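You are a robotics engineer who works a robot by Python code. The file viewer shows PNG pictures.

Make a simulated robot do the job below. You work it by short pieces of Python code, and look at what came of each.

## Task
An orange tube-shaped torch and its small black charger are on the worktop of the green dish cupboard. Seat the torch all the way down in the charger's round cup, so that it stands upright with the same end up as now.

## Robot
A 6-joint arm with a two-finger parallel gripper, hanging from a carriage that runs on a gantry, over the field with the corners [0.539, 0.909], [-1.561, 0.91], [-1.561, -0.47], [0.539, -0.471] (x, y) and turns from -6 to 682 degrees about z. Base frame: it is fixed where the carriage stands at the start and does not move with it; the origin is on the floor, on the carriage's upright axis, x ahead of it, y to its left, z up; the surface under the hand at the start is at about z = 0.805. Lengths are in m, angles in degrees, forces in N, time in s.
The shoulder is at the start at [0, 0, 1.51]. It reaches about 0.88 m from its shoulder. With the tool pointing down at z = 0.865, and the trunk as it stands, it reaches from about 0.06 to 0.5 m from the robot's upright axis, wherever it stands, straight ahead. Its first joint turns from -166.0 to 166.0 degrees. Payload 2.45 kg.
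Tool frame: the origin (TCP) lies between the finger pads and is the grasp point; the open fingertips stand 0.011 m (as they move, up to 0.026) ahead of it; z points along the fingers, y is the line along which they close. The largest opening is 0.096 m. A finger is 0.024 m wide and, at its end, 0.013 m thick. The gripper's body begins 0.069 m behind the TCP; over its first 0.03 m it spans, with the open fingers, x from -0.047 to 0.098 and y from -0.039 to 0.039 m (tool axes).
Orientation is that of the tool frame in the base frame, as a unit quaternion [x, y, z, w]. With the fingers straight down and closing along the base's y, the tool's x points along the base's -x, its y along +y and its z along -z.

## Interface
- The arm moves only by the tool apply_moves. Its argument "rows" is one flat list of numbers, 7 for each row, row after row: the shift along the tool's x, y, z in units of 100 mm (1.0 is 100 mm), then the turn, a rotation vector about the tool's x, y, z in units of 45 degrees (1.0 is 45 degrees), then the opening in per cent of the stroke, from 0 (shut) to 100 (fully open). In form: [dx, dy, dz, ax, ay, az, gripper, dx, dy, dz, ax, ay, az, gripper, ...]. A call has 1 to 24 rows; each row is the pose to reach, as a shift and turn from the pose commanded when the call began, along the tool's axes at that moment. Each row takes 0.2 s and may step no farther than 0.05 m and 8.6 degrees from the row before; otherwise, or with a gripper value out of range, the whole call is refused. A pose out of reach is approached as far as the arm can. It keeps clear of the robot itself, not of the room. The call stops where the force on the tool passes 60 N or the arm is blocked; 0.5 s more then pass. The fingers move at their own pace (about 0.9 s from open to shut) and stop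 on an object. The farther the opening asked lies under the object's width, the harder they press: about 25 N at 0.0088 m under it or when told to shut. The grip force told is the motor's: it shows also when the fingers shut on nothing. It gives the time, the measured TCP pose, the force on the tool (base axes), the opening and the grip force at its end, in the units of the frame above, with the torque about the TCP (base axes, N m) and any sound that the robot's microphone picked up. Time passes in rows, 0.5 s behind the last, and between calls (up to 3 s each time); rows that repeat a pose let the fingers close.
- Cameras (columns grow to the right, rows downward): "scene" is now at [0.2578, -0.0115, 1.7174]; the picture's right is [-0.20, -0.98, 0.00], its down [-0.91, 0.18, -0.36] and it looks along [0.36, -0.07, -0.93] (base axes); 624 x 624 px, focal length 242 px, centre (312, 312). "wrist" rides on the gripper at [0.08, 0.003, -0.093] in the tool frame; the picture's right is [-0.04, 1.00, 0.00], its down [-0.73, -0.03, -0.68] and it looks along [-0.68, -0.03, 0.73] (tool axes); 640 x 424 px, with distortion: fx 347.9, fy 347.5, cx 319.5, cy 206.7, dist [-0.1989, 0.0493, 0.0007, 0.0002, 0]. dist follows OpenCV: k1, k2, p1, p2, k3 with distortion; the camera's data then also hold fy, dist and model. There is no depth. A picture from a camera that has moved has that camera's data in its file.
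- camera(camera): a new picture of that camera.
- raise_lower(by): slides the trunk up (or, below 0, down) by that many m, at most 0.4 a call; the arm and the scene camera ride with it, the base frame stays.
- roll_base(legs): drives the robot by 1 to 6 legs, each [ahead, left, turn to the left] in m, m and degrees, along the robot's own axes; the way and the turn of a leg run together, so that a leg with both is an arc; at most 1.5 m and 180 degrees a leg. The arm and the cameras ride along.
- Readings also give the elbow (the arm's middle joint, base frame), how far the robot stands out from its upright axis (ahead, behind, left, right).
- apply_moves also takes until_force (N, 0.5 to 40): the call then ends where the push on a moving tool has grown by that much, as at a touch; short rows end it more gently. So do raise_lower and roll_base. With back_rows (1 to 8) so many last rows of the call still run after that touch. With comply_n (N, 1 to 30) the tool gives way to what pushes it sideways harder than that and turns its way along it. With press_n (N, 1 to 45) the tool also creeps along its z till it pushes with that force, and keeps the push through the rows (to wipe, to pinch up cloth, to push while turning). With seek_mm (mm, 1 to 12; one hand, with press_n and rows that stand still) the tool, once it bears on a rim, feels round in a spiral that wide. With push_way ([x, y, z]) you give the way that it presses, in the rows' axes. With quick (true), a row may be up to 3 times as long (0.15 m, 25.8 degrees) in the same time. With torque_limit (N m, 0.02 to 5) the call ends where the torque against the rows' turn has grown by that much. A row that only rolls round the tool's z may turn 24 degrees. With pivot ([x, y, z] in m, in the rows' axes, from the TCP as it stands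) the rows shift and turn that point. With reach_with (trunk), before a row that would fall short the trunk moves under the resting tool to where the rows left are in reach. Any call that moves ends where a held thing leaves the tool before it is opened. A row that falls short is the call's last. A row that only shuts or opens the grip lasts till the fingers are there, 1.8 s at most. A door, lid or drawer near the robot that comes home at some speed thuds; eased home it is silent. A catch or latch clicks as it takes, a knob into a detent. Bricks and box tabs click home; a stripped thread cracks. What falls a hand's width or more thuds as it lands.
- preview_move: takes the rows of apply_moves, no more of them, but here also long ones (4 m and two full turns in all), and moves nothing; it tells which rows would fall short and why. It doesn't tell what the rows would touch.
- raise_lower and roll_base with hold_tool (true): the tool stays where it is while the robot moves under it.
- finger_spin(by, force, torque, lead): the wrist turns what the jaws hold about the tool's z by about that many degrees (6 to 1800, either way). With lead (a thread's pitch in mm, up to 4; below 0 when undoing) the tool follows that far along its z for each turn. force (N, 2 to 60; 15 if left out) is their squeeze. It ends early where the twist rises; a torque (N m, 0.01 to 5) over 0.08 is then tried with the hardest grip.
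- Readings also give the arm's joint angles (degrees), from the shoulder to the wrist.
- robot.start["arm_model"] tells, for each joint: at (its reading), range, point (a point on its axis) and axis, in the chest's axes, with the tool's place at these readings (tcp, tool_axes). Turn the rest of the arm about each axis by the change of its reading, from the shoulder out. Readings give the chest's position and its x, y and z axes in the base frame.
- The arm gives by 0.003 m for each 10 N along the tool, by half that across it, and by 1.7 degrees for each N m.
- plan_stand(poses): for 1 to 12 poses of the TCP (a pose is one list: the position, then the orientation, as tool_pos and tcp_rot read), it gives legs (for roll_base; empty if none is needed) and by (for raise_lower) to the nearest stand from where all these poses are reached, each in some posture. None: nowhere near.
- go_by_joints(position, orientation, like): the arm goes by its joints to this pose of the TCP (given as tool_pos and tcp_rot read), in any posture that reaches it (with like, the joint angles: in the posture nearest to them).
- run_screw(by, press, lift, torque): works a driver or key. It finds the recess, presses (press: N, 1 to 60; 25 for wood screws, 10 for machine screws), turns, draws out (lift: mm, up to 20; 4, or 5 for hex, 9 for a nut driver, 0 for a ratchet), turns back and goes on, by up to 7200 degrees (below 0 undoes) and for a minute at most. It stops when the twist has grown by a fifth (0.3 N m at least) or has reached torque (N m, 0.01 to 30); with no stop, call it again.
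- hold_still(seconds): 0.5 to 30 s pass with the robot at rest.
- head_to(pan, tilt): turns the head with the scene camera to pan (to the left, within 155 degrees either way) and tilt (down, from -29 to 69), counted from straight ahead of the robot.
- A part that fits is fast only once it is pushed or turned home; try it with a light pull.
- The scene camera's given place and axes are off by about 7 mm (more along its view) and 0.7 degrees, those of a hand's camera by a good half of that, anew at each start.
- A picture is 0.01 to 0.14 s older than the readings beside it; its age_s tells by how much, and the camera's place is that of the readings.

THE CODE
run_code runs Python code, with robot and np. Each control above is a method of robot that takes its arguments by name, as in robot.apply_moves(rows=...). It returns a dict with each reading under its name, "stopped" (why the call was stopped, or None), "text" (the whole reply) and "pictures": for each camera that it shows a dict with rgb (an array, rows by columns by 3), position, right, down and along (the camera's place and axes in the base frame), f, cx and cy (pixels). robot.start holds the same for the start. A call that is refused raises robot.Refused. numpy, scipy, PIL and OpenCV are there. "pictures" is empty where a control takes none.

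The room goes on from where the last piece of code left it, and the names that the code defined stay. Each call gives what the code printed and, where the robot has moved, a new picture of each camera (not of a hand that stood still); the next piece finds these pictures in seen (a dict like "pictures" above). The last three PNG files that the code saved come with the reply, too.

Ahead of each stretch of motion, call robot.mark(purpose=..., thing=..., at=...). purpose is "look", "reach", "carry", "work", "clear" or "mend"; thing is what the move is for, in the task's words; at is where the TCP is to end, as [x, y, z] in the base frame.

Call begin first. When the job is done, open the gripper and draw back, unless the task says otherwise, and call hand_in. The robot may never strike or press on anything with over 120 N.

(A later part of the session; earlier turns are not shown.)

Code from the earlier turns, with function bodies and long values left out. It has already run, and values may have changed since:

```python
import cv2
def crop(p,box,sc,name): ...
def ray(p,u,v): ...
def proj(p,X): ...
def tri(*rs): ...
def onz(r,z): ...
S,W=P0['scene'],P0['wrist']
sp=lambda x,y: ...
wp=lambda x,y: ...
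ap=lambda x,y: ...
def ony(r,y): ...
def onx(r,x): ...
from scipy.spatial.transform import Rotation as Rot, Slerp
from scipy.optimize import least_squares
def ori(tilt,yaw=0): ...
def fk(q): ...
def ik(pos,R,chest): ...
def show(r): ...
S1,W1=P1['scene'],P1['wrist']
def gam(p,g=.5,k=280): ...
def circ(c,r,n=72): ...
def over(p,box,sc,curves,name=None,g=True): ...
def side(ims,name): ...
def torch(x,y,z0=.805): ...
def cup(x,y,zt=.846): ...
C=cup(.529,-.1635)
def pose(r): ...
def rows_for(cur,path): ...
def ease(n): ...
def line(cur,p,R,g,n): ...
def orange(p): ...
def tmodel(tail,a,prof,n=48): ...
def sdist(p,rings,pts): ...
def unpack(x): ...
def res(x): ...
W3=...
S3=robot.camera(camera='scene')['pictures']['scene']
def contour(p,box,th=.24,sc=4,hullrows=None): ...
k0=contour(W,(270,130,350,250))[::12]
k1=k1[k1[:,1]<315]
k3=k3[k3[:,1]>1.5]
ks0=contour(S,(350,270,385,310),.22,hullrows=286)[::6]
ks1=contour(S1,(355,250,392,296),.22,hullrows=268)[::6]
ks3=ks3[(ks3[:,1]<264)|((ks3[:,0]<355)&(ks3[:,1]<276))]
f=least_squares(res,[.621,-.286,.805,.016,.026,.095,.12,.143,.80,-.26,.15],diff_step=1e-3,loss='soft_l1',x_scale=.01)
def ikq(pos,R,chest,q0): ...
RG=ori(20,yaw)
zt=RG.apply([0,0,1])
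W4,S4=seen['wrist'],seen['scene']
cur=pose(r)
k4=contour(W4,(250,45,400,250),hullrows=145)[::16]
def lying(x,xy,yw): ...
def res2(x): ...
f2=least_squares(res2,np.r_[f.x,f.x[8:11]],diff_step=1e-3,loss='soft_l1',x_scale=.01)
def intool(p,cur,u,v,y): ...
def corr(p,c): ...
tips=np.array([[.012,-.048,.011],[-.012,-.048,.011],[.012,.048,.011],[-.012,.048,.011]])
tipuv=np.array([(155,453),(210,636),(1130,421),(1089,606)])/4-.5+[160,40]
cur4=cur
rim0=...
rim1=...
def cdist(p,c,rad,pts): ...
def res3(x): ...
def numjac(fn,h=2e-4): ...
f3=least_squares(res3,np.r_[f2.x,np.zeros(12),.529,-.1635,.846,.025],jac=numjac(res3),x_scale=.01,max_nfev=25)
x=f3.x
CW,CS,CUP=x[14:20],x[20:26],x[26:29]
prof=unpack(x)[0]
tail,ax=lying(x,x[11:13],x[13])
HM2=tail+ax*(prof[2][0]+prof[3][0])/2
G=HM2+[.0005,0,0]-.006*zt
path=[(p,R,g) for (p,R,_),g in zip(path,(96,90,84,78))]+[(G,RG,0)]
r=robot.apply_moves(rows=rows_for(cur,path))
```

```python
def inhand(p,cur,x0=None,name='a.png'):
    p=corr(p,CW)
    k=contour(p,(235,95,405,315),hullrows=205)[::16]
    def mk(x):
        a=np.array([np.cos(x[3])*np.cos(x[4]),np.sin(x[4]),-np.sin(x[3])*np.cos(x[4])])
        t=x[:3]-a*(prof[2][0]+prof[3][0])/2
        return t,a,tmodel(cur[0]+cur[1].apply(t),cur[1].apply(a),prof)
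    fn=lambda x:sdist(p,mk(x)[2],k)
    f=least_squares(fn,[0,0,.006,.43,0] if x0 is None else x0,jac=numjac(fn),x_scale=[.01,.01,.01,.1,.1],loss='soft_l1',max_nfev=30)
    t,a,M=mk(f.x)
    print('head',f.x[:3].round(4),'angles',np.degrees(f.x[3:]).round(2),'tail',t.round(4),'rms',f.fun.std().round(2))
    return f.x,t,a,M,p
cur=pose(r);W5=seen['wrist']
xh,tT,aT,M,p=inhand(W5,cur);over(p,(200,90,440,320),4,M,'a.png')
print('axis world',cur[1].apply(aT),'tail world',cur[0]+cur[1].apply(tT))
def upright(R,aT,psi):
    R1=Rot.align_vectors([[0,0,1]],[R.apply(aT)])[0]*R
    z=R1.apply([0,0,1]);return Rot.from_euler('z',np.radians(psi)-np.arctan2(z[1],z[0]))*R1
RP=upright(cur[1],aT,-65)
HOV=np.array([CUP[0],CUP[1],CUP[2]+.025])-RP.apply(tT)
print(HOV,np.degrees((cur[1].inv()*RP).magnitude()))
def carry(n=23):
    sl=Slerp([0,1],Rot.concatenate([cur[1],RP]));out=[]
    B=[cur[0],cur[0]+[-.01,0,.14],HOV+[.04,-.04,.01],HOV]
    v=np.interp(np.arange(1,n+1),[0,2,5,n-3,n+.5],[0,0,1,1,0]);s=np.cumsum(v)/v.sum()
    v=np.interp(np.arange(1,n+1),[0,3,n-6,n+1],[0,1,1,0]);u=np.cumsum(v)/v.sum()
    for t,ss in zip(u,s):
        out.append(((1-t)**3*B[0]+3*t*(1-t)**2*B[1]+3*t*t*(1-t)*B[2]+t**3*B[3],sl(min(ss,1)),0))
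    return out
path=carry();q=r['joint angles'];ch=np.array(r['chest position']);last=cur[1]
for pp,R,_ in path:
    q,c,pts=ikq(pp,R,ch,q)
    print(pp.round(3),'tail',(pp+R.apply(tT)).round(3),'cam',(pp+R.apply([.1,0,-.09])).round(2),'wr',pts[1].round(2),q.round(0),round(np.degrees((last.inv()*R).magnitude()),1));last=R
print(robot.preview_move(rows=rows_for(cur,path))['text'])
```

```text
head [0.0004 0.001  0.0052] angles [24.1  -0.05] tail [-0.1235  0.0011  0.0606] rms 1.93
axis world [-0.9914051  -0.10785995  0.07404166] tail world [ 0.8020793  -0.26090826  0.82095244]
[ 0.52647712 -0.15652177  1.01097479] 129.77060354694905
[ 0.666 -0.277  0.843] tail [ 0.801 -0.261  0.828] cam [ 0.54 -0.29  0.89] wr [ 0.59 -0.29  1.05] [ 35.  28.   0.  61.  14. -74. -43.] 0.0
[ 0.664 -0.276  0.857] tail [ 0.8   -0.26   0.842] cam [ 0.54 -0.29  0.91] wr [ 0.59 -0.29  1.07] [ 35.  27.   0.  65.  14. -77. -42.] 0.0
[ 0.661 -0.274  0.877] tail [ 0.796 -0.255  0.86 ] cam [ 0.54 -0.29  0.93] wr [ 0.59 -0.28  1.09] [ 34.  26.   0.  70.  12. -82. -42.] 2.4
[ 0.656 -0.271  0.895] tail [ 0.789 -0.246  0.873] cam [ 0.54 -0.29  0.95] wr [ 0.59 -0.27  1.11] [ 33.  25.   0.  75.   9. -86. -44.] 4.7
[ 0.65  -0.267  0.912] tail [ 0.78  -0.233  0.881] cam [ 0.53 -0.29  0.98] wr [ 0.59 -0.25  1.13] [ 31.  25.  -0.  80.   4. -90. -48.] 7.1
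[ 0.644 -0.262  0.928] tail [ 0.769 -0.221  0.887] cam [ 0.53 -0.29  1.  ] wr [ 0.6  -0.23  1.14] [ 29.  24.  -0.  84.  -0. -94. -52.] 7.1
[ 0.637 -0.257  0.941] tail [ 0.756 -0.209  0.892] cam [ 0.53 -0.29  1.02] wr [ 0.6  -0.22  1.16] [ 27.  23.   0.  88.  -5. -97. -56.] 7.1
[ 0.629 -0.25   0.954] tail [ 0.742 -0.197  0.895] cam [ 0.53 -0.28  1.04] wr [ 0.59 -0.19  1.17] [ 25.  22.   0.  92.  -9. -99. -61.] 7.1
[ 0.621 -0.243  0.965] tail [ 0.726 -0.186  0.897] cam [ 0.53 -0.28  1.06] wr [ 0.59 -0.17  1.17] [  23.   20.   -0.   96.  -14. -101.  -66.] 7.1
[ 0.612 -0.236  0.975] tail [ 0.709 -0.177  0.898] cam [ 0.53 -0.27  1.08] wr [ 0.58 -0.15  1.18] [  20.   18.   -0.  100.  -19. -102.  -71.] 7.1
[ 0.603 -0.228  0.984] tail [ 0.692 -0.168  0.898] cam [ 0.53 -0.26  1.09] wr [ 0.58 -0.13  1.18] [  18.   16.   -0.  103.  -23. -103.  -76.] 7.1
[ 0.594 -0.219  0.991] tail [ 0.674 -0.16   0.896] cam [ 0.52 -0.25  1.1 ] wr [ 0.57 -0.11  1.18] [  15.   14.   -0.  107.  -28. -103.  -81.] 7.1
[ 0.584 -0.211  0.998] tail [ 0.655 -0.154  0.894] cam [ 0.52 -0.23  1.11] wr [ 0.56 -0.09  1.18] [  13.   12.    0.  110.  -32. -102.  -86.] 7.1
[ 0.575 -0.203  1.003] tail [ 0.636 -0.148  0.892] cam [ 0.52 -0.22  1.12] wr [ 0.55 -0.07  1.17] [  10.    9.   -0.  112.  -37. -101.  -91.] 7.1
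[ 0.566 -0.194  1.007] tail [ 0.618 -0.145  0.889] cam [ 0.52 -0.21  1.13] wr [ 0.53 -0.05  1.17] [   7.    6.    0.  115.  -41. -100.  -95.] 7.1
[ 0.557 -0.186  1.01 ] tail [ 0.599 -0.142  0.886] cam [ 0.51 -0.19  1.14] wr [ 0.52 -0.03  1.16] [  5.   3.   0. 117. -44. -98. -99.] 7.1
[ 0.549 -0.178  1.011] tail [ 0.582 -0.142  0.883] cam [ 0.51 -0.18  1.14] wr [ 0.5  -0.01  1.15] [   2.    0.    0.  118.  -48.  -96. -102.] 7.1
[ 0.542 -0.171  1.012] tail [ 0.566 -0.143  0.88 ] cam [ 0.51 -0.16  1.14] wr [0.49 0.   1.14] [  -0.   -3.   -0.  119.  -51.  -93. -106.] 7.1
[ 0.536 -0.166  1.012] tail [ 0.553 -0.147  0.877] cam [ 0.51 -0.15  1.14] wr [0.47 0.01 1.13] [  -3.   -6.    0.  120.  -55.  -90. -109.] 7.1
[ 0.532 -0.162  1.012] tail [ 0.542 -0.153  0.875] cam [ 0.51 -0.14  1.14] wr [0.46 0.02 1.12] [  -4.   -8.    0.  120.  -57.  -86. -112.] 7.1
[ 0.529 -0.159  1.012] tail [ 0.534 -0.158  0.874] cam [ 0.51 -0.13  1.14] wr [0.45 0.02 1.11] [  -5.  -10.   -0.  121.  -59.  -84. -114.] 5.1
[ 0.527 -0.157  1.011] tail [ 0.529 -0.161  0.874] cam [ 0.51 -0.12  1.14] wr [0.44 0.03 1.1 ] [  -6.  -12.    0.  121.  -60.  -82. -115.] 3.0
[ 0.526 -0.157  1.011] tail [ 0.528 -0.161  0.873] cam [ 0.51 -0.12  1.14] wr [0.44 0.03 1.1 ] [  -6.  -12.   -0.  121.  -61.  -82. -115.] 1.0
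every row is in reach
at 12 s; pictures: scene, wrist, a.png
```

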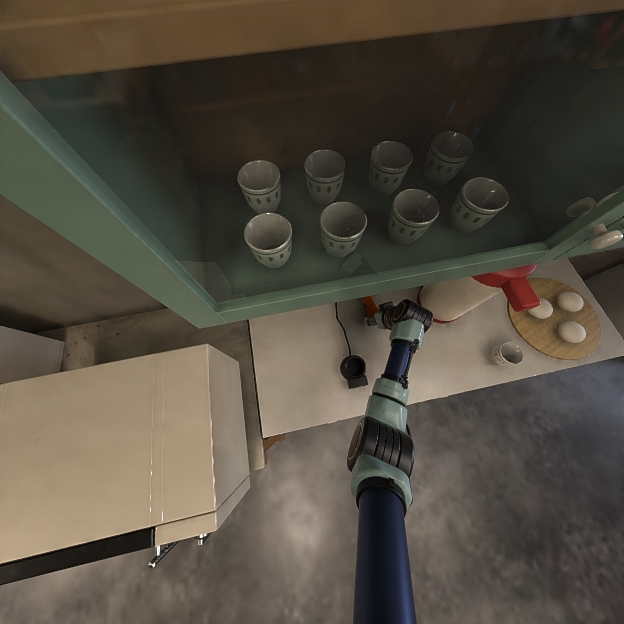

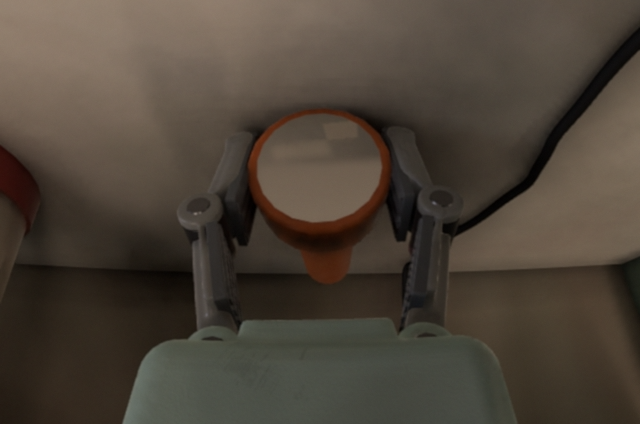

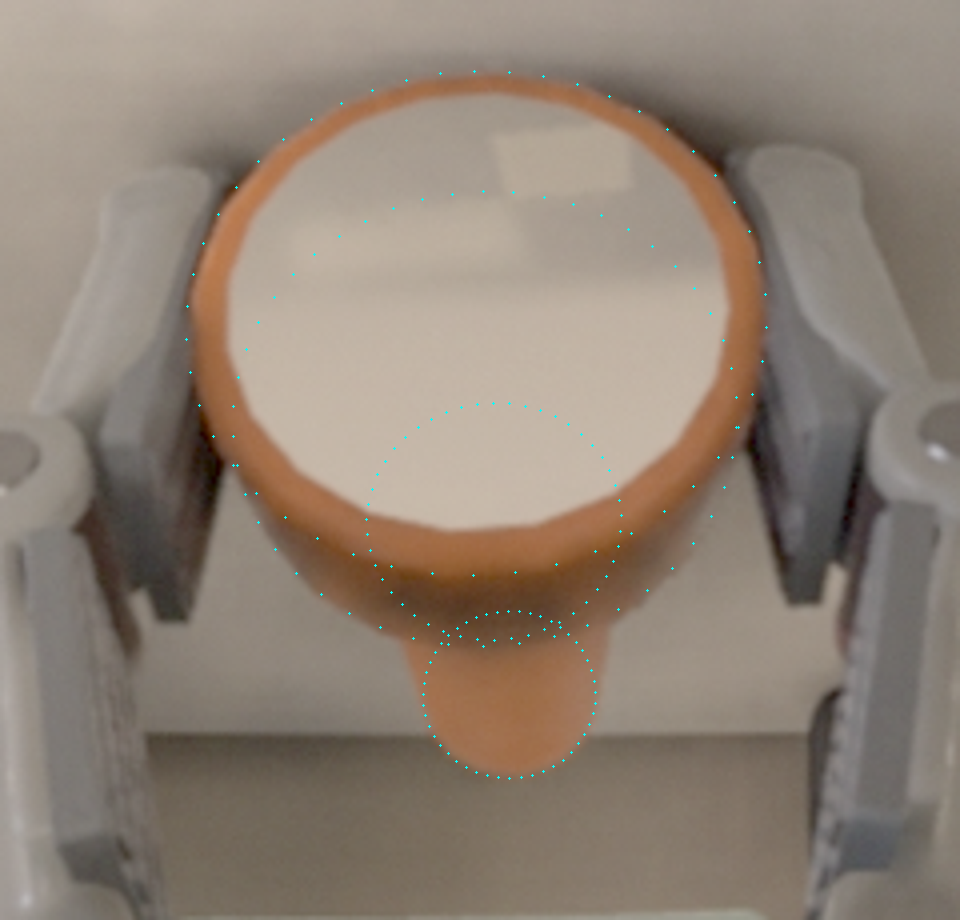

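```python
def carry(n=24):
    sl=Slerp([0,1],Rot.concatenate([cur[1],RP]));out=[]
    B=[cur[0],cur[0]+[-.05,0,.09],HOV+[-.05,-.07,-.02],HOV]
    v=np.interp(np.arange(1,n+1),[0,4,7,n-2,n+.7],[0,0,1,1,0]);s=np.cumsum(v)/v.sum()
    v=np.interp(np.arange(1,n+1),[0,3,n-10,n+1],[0,1,1,0]);u=np.cumsum(v)/v.sum()
    for t,ss in zip(u,s):
        out.append(((1-t)**3*B[0]+3*t*(1-t)**2*B[1]+3*t*t*(1-t)*B[2]+t**3*B[3],sl(min(ss,1)),0))
    return out
path=carry();q=r['joint angles'];last=cur[1]
for pp,R,_ in path:
    q,c,pts=ikq(pp,R,ch,q)
    print(pp.round(3),'tail',(pp+R.apply(tT)).round(3),'wr',pts[1].round(2),'gap',round(np.hypot(pts[1][0]-.6,pts[1][2]-1.224),3),q.round(0),round(np.degrees((last.inv()*R).magnitude()),1));last=R
```

```text
[ 0.663 -0.277  0.841] tail [ 0.799 -0.261  0.826] wr [ 0.59 -0.29  1.05] gap 0.175 [ 35.  27.   0.  61.  14. -74. -43.] 0.0
[ 0.657 -0.276  0.851] tail [ 0.793 -0.26   0.836] wr [ 0.58 -0.29  1.06] gap 0.166 [ 35.  26.   0.  65.  14. -77. -43.] 0.0
[ 0.647 -0.275  0.865] tail [ 0.782 -0.259  0.85 ] wr [ 0.57 -0.28  1.07] gap 0.153 [ 36.  24.   0.  71.  14. -81. -42.] 0.0
[ 0.635 -0.273  0.879] tail [ 0.771 -0.257  0.864] wr [ 0.56 -0.28  1.09] gap 0.142 [ 36.  22.   0.  77.  14. -84. -42.] 0.0
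[ 0.623 -0.27   0.892] tail [ 0.758 -0.25   0.874] wr [ 0.55 -0.28  1.1 ] gap 0.131 [ 36.  20.   0.  82.  12. -88. -43.] 2.4
[ 0.61  -0.266  0.905] tail [ 0.743 -0.24   0.882] wr [ 0.55 -0.26  1.12] gap 0.12 [ 36.  19.   0.  88.   9. -92. -46.] 4.8
[ 0.597 -0.261  0.917] tail [ 0.726 -0.227  0.885] wr [ 0.54 -0.25  1.13] gap 0.11 [ 34.  17.  -0.  93.   5. -95. -50.] 7.3
[ 0.584 -0.256  0.928] tail [ 0.708 -0.214  0.888] wr [ 0.54 -0.23  1.14] gap 0.103 [ 32.  15.  -0.  98.   0. -98. -55.] 7.3
[ 0.571 -0.25   0.939] tail [ 0.69  -0.201  0.889] wr [ 0.53 -0.21  1.15] gap 0.099 [  30.   13.    0.  102.   -4. -101.  -60.] 7.3
[ 0.559 -0.243  0.95 ] tail [ 0.671 -0.19   0.89 ] wr [ 0.52 -0.19  1.16] gap 0.098 [  28.   11.    0.  107.   -9. -102.  -65.] 7.3
[ 0.548 -0.235  0.959] tail [ 0.652 -0.178  0.89 ] wr [ 0.52 -0.16  1.17] gap 0.1 [  26.    9.   -0.  111.  -14. -104.  -70.] 7.3
[ 0.538 -0.227  0.968] tail [ 0.634 -0.168  0.89 ] wr [ 0.51 -0.14  1.17] gap 0.104 [  23.    7.   -0.  114.  -19. -104.  -75.] 7.3
[ 0.529 -0.219  0.977] tail [ 0.617 -0.159  0.889] wr [ 0.5  -0.12  1.17] gap 0.109 [  20.    5.    0.  117.  -24. -104.  -80.] 7.3
[ 0.523 -0.21   0.984] tail [ 0.601 -0.15   0.888] wr [ 0.5  -0.1   1.17] gap 0.115 [  17.    3.   -0.  120.  -28. -104.  -84.] 7.3
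[ 0.519 -0.201  0.991] tail [ 0.587 -0.144  0.886] wr [ 0.49 -0.07  1.17] gap 0.122 [  13.    1.   -0.  121.  -33. -103.  -88.] 7.3
[ 0.516 -0.193  0.996] tail [ 0.575 -0.139  0.883] wr [ 0.49 -0.05  1.17] gap 0.129 [  10.   -1.    0.  122.  -38. -101.  -92.] 7.3
[ 0.516 -0.185  1.   ] tail [ 0.565 -0.137  0.881] wr [ 0.48 -0.03  1.16] gap 0.136 [  6.  -2.   0. 123. -42. -99. -96.] 7.3
[ 0.517 -0.178  1.003] tail [ 0.556 -0.136  0.878] wr [ 0.48 -0.02  1.15] gap 0.144 [  3.  -4.  -0. 123. -46. -97. -99.] 7.3
[ 0.518 -0.172  1.006] tail [ 0.549 -0.138  0.876] wr [ 0.47 -0.    1.14] gap 0.154 [   1.   -6.   -0.  123.  -49.  -95. -102.] 7.3
[ 0.52  -0.167  1.008] tail [ 0.542 -0.142  0.874] wr [0.46 0.01 1.13] gap 0.164 [  -2.   -7.   -0.  122.  -53.  -92. -106.] 7.3
[ 0.522 -0.163  1.009] tail [ 0.537 -0.147  0.873] wr [0.46 0.02 1.12] gap 0.176 [  -4.   -9.   -0.  122.  -56.  -88. -109.] 7.3
[ 0.524 -0.16   1.01 ] tail [ 0.531 -0.155  0.873] wr [0.45 0.02 1.11] gap 0.189 [  -5.  -10.   -0.  121.  -59.  -85. -112.] 7.3
[ 0.526 -0.158  1.011] tail [ 0.529 -0.159  0.873] wr [0.44 0.03 1.1 ] gap 0.198 [  -6.  -12.   -0.  121.  -60.  -82. -114.] 4.6
[ 0.526 -0.157  1.011] tail [ 0.528 -0.161  0.873] wr [0.44 0.03 1.1 ] gap 0.201 [  -6.  -12.   -0.  121.  -61.  -82. -115.] 1.9
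at 12 s; pictures: none, as the robot has not moved
```

```python
SEAT=HOV-[0,0,.062]
robot.mark(purpose='carry',thing='orange torch',at=SEAT.tolist())
r=robot.apply_moves(rows=rows_for(cur,path[:4]));show(r)
cur=pose(r);W6=robot.camera(camera='wrist')['pictures']['wrist']
xh2,tT2,aT2,M,p=inhand(W6,cur,xh)
if r['stopped'] is None and abs(np.degrees(xh2[3]-xh[3]))<4:
    r=robot.apply_moves(rows=rows_for(cur,path[4:]));show(r)
```

```text
{'stopped': None, 'time': 13.8, 'tool_pos': [0.6337, -0.2717, 0.88], 'tcp_rot': [-0.051, 0.984, 0.012, 0.171], 'force': [0.7, -0.6, -1.6], 'moment': [0.02, 0.08, 0.02], 'gripper_width': 0.0531, 'finger_force': 25.0, 'joint angles': [36.5, 21.8, 0.0, 77.3, 13.4, -84.7, -42.0], 'elbow': [0.3186, -0.0995, 1.0792], "joints allow a turn about the tool's z of": [210.0, -130.0], 'trunk travel left (down, up)': [-0.344, 0.258], 'robot x, y, heading': [0.1792, -0.0016, -0.2], 'chest position': [0.1806, -0.0012, 1.3918]}
head [-0.0007  0.0006  0.0069] angles [24.24 -0.2 ] tail [-0.1245  0.0011  0.0626] rms 1.5
{'stopped': None, 'time': 18.3, 'tool_pos': [0.5272, -0.1573, 1.0092], 'tcp_rot': [0.707, -0.45, 0.463, 0.289], 'force': [0.8, 0.6, -1.4], 'moment': [0.0, -0.01, 0.0], 'gripper_width': 0.0531, 'finger_force': 24.9, 'joint angles': [-5.8, -12.2, 0.0, 120.7, -60.9, -80.7, -114.7], 'elbow': [0.142, -0.0044, 1.0377], "joints allow a turn about the tool's z of": [280.0, -50.0], 'trunk travel left (down, up)': [-0.344, 0.258], 'robot x, y, heading': [0.1792, -0.0016, -0.2], 'chest position': [0.1806, -0.0012, 1.3918]}
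at 18 s; pictures: scene, wrist
```

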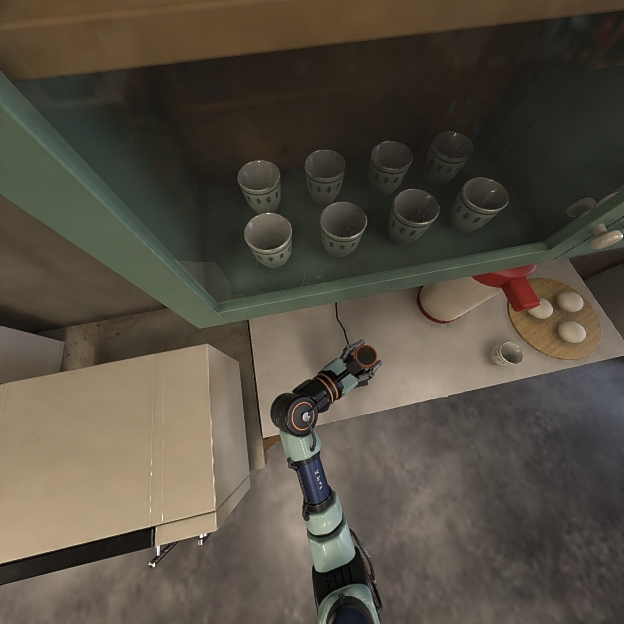

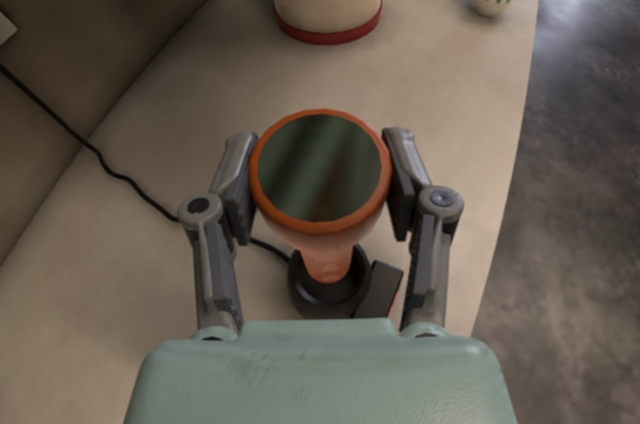

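```python
cur=pose(r);W7=seen['wrist'];p=corr(W7,CW)
M=tmodel(cur[0]+cur[1].apply(tT),cur[1].apply(aT),prof)
print('tail',cur[0]+cur[1].apply(tT),'axis',cur[1].apply(aT),'cup',CUP)
side([over(p,(270,215,410,325),6,M[:1]+[circ(CUP,.026),circ([CUP[0],CUP[1],.805],.041)]),over(p,(270,215,410,325),6,[])],'a.png')
```

```text
tail [ 0.52956878 -0.1622431   0.87169019] axis [-0.00835675  0.00083357  0.99996473] cup [ 0.5276656  -0.16135798  0.84844591]
at 18 s; pictures: a.png
```

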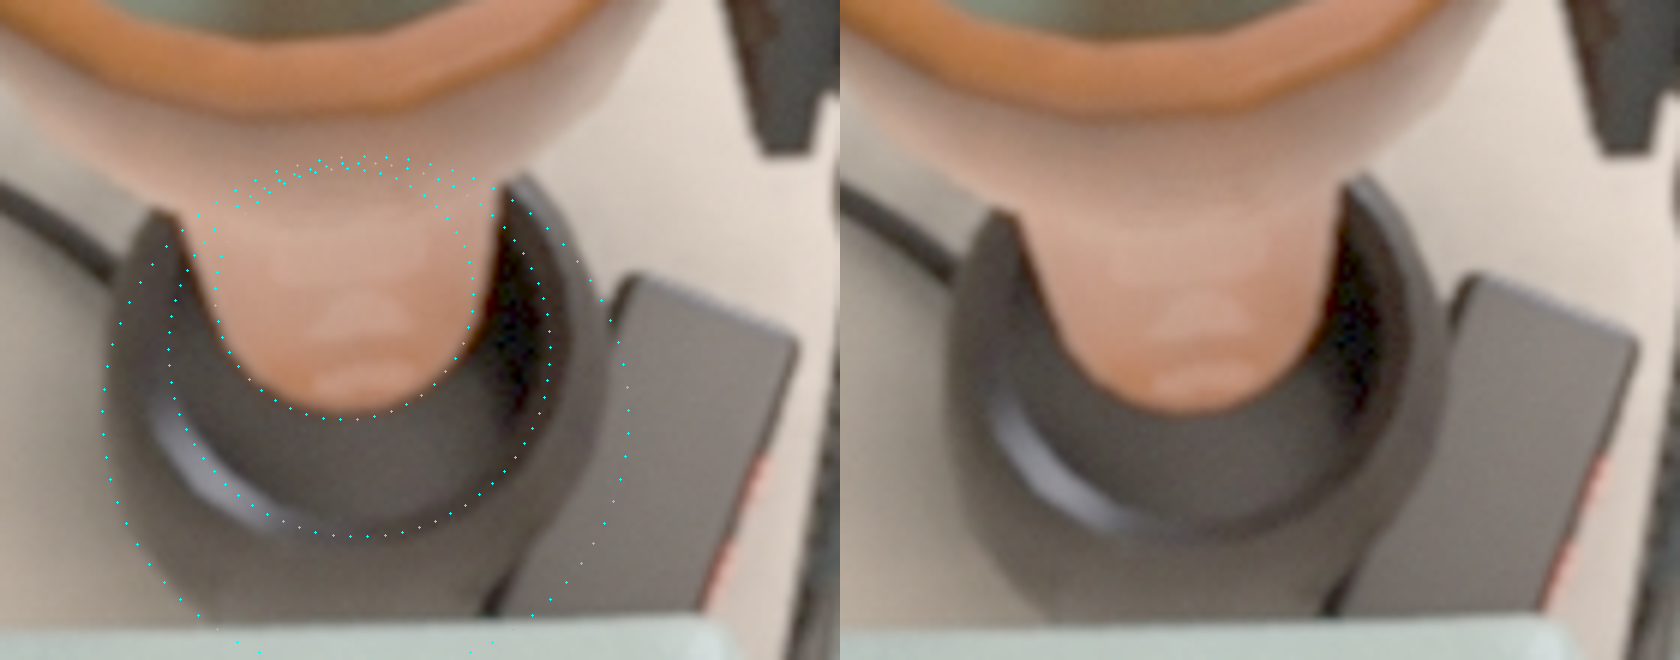

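```python
RP=upright(cur[1],aT,-65)
at=lambda z:np.array([CUP[0],CUP[1]-.001,z])-RP.apply(tT)
robot.mark(purpose='carry',thing="torch into the charger's cup",at=at(.812).tolist())
path=line(cur,at(.852),RP,0,1)+[(at(z),RP,0) for z in (.842,.832,.826,.822,.819,.816,.814,.812,.810,.808,.806,.804,.802)]
r=robot.apply_moves(rows=rows_for(cur,path),until_force=4);show(r)
cur=pose(r);print('tail',cur[0]+cur[1].apply(tT),'axis',cur[1].apply(aT))
```

```text
{'stopped': "stopped in row 8: the force on the tool changed by as much as was asked; the commanded pose now lies on the row's line, as far along as the tool got", 'time': 21.4, 'tool_pos': [0.525, -0.1579, 0.9567], 'tcp_rot': [0.708, -0.451, 0.457, 0.293], 'force': [0.1, -0.9, 0.6], 'moment': [-0.01, 0.01, -0.04], 'gripper_width': 0.0531, 'finger_force': 25.2, 'joint angles': [-5.7, -13.1, 0.0, 111.7, -62.4, -76.6, -106.3], 'elbow': [0.1352, -0.0023, 1.0367], "joints allow a turn about the tool's z of": [270.0, -60.0], 'trunk travel left (down, up)': [-0.344, 0.258], 'robot x, y, heading': [0.1792, -0.0016, -0.2], 'chest position': [0.1806, -0.0012, 1.3917], 'stopped in row 8': "the force on the tool changed by as much as was asked; the commanded pose now lies on the row's line, as far along as the tool got"}
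tail [ 0.52562134 -0.16268293  0.81916553] axis [ 0.00407946 -0.00039824  0.9999916 ]
at 21 s; pictures: scene, wrist
```

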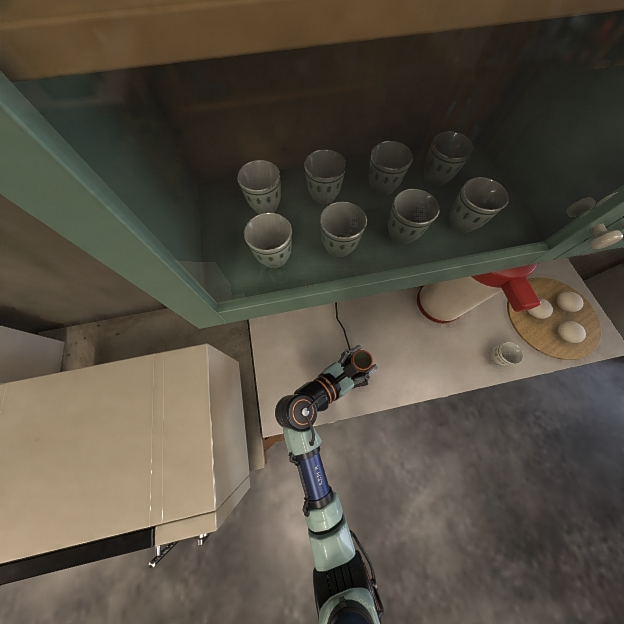

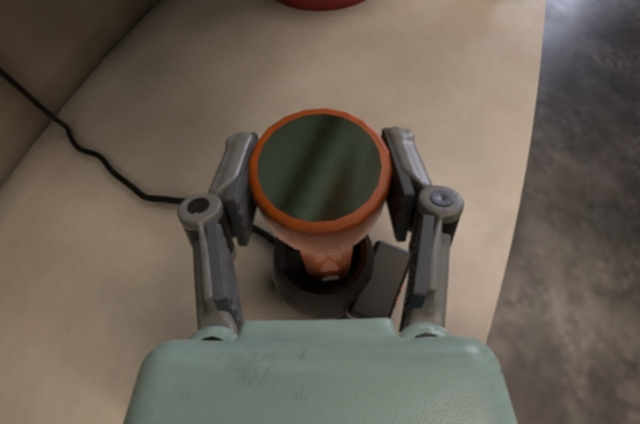

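```python
W8=seen['wrist'];p8=corr(W8,CW)
M=tmodel(cur[0]+cur[1].apply(tT),cur[1].apply(aT),prof)
side([over(p8,(260,205,420,325),5,M[:1]+[circ(CUP,.026),circ([CUP[0],CUP[1],.818],.026)]),over(p8,(260,205,420,325),5,[])],'a.png')
fl=[circ([CUP[0],CUP[1],.818],.026)]
side([over(corr(W,CW),(365,55,460,140),7,fl),over(corr(S4,CS),(335,348,375,392),14,fl)],'b.png')
side([over(W7,(235,95,405,315),4,[]),over(W8,(235,95,405,315),4,[])],'c.png')
```

```text
at 21 s; pictures: a.png, b.png, c.png
```

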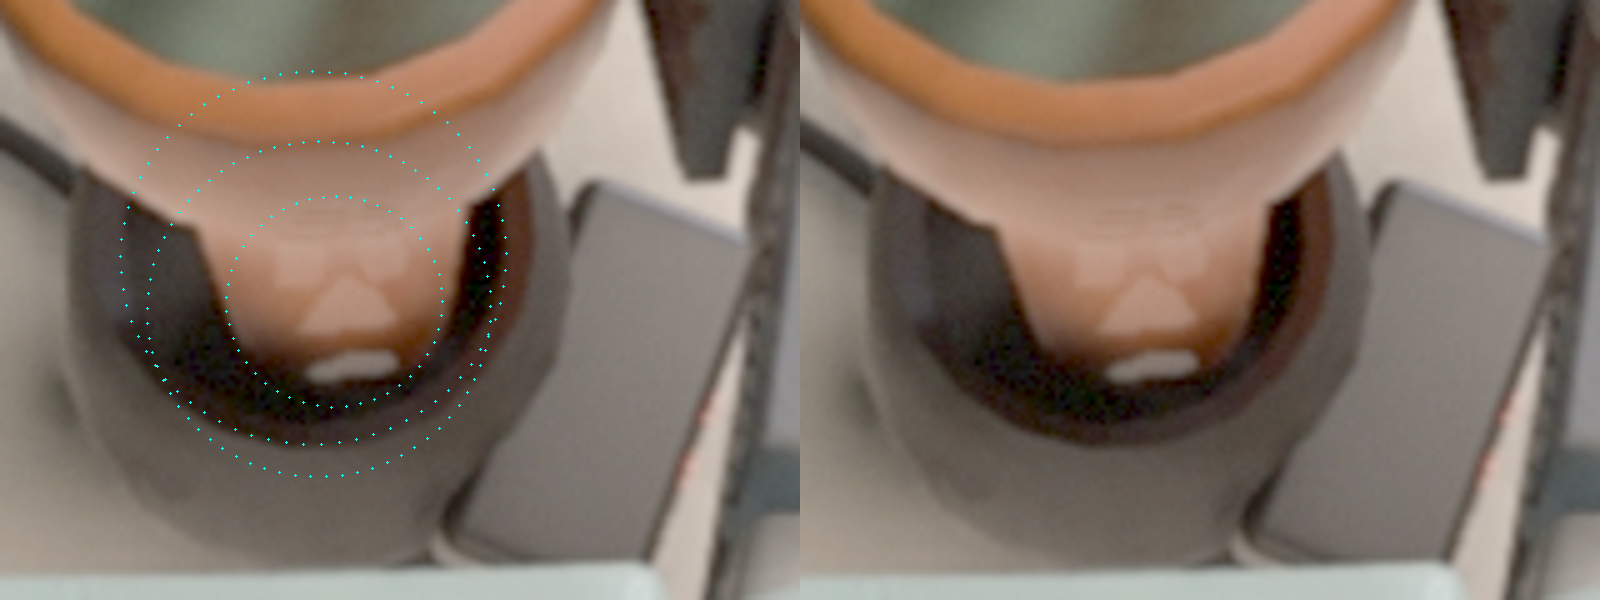

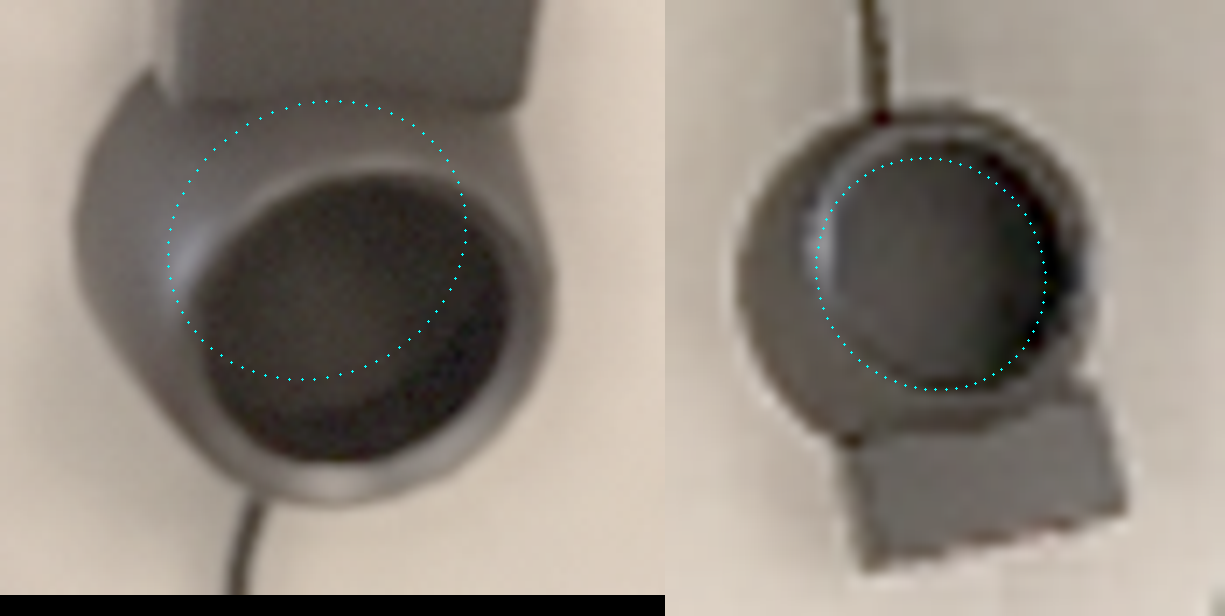

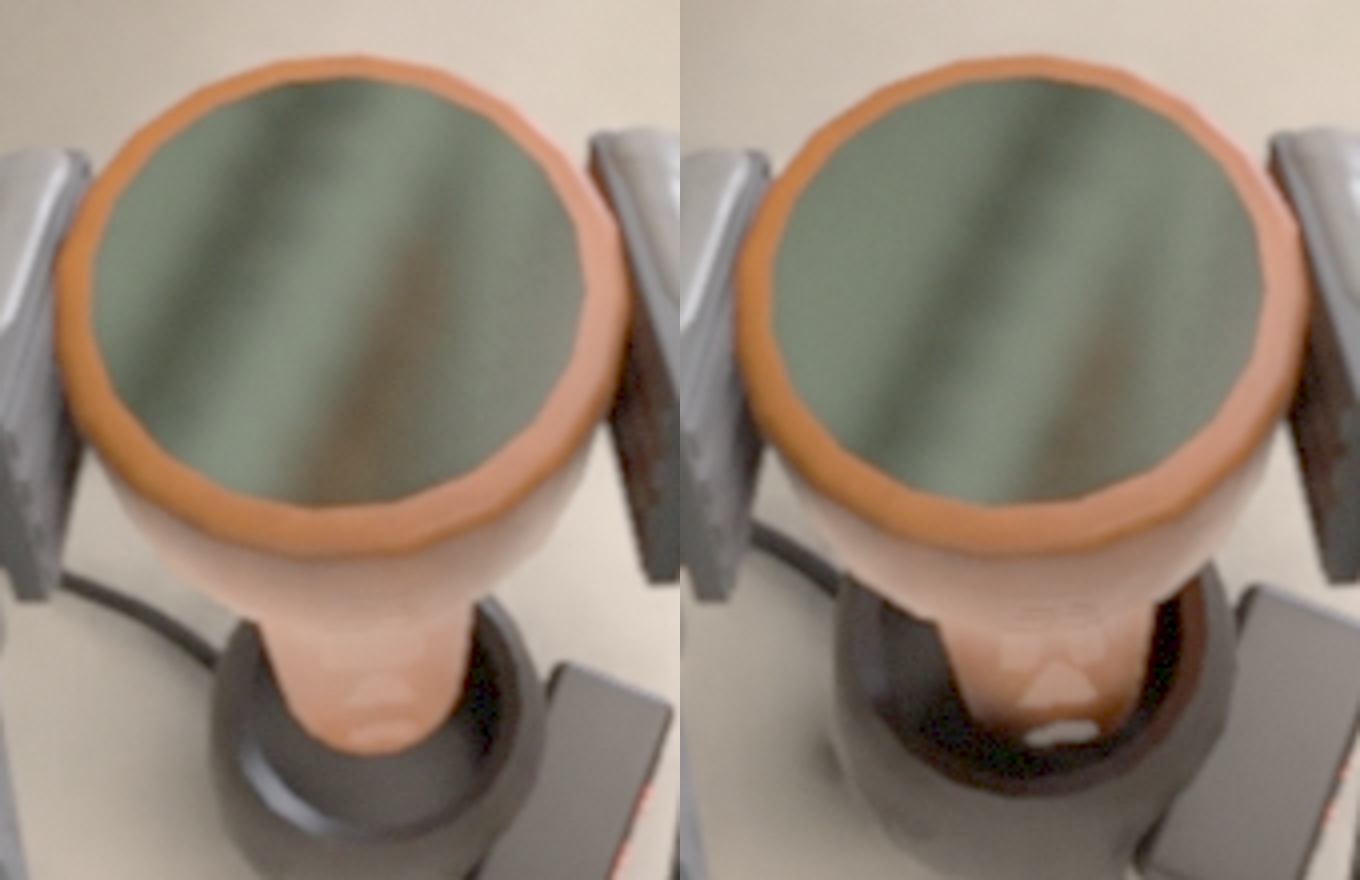

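```python
zt=cur[1].apply([0,0,1]);END=cur[0]-.11*zt+[0,0,.02]
path=[(cur[0],cur[1],80)]+line(cur,END,cur[1],100,6)
pv=robot.preview_move(rows=rows_for(cur,path));print(pv['text'])
if 'every row is in reach' in pv['text']:
    robot.mark(purpose='clear',thing='orange torch',at=END.tolist())
    r=robot.apply_moves(rows=rows_for(cur,path));show(r)
```

```text
every row is in reach
{'stopped': None, 'time': 23.7, 'tool_pos': [0.482, -0.0659, 1.0213], 'tcp_rot': [0.709, -0.451, 0.457, 0.293], 'force': [0.4, 0.0, -0.1], 'moment': [-0.02, 0.01, -0.01], 'gripper_width': 0.0959, 'finger_force': 0.1, 'joint angles': [-28.5, -14.0, 0.0, 124.8, -68.3, -101.6, -107.9], 'elbow': [0.1364, -0.0231, 1.0377], "joints allow a turn about the tool's z of": [280.0, -60.0], 'trunk travel left (down, up)': [-0.344, 0.258], 'robot x, y, heading': [0.1792, -0.0016, -0.2], 'chest position': [0.1806, -0.0012, 1.3918]}
at 24 s; pictures: scene, wrist
```

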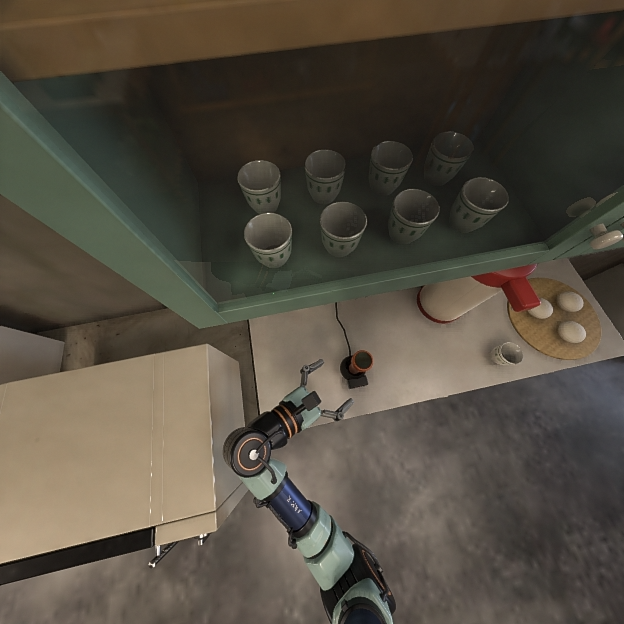

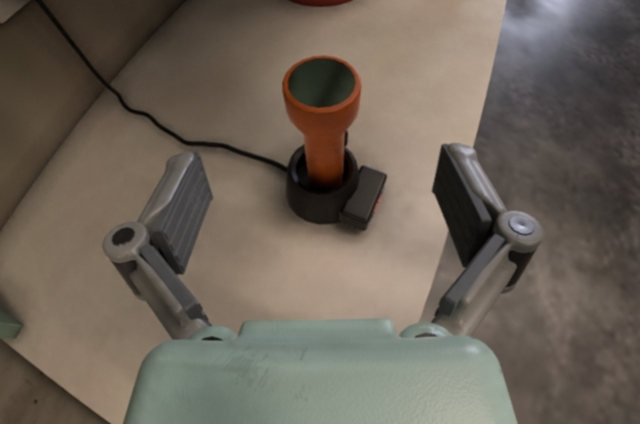

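```python
W9=corr(robot.camera(camera='wrist')['pictures']['wrist'],CW);S9=corr(robot.camera(camera='scene')['pictures']['scene'],CS)
M=tmodel([.5256,-.1627,.819],[0,0,1],prof)
side([over(W9,(265,45,400,240),5,M+[circ(CUP,.026)]),over(S9,(332,340,382,395),12,M+[circ(CUP,.026)])],'a.png')
```

```text
at 24 s; pictures: a.png
```

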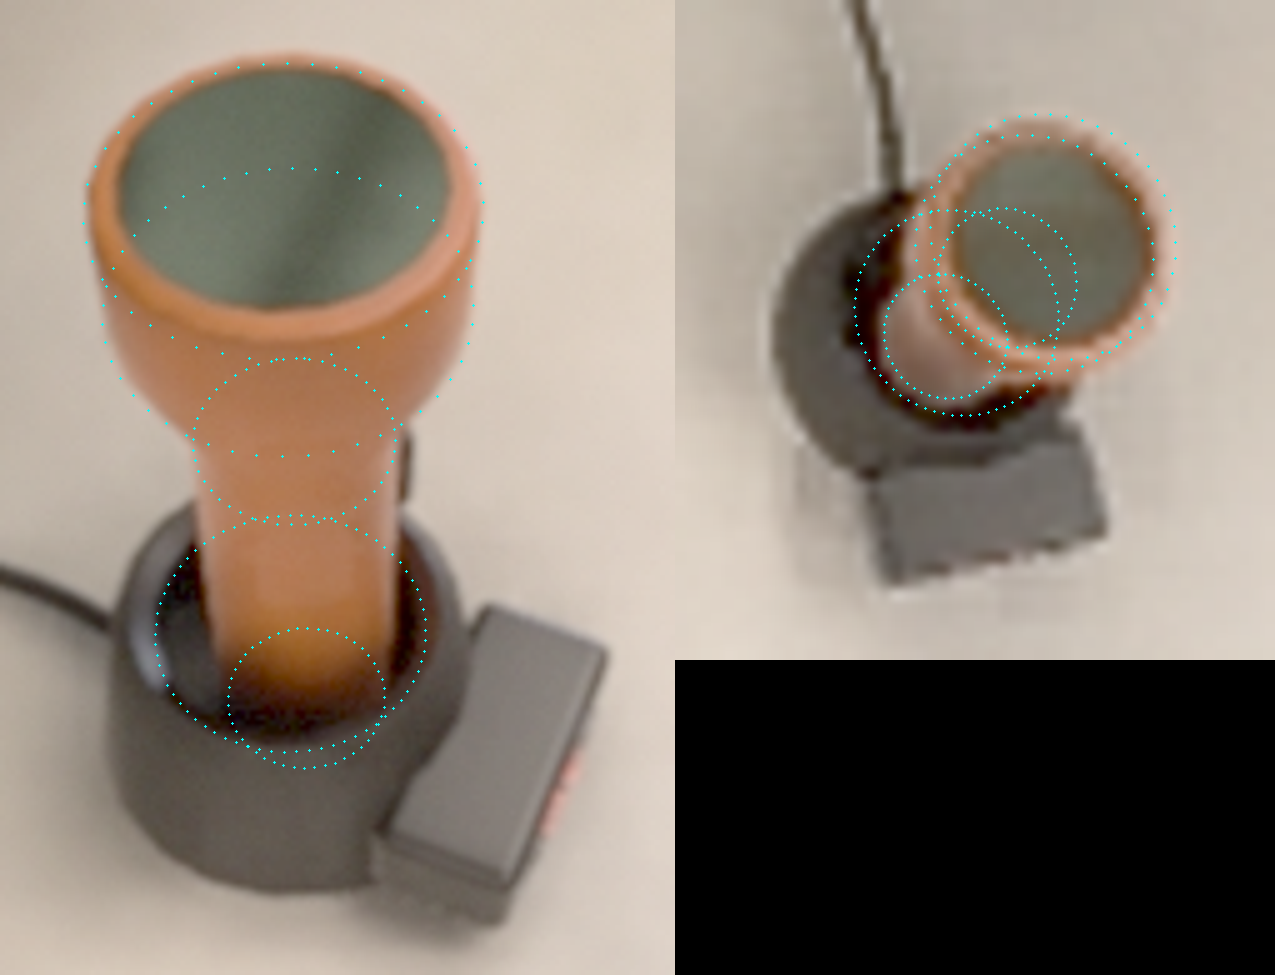

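Request:
hand_in()

```text
Handed in.
```

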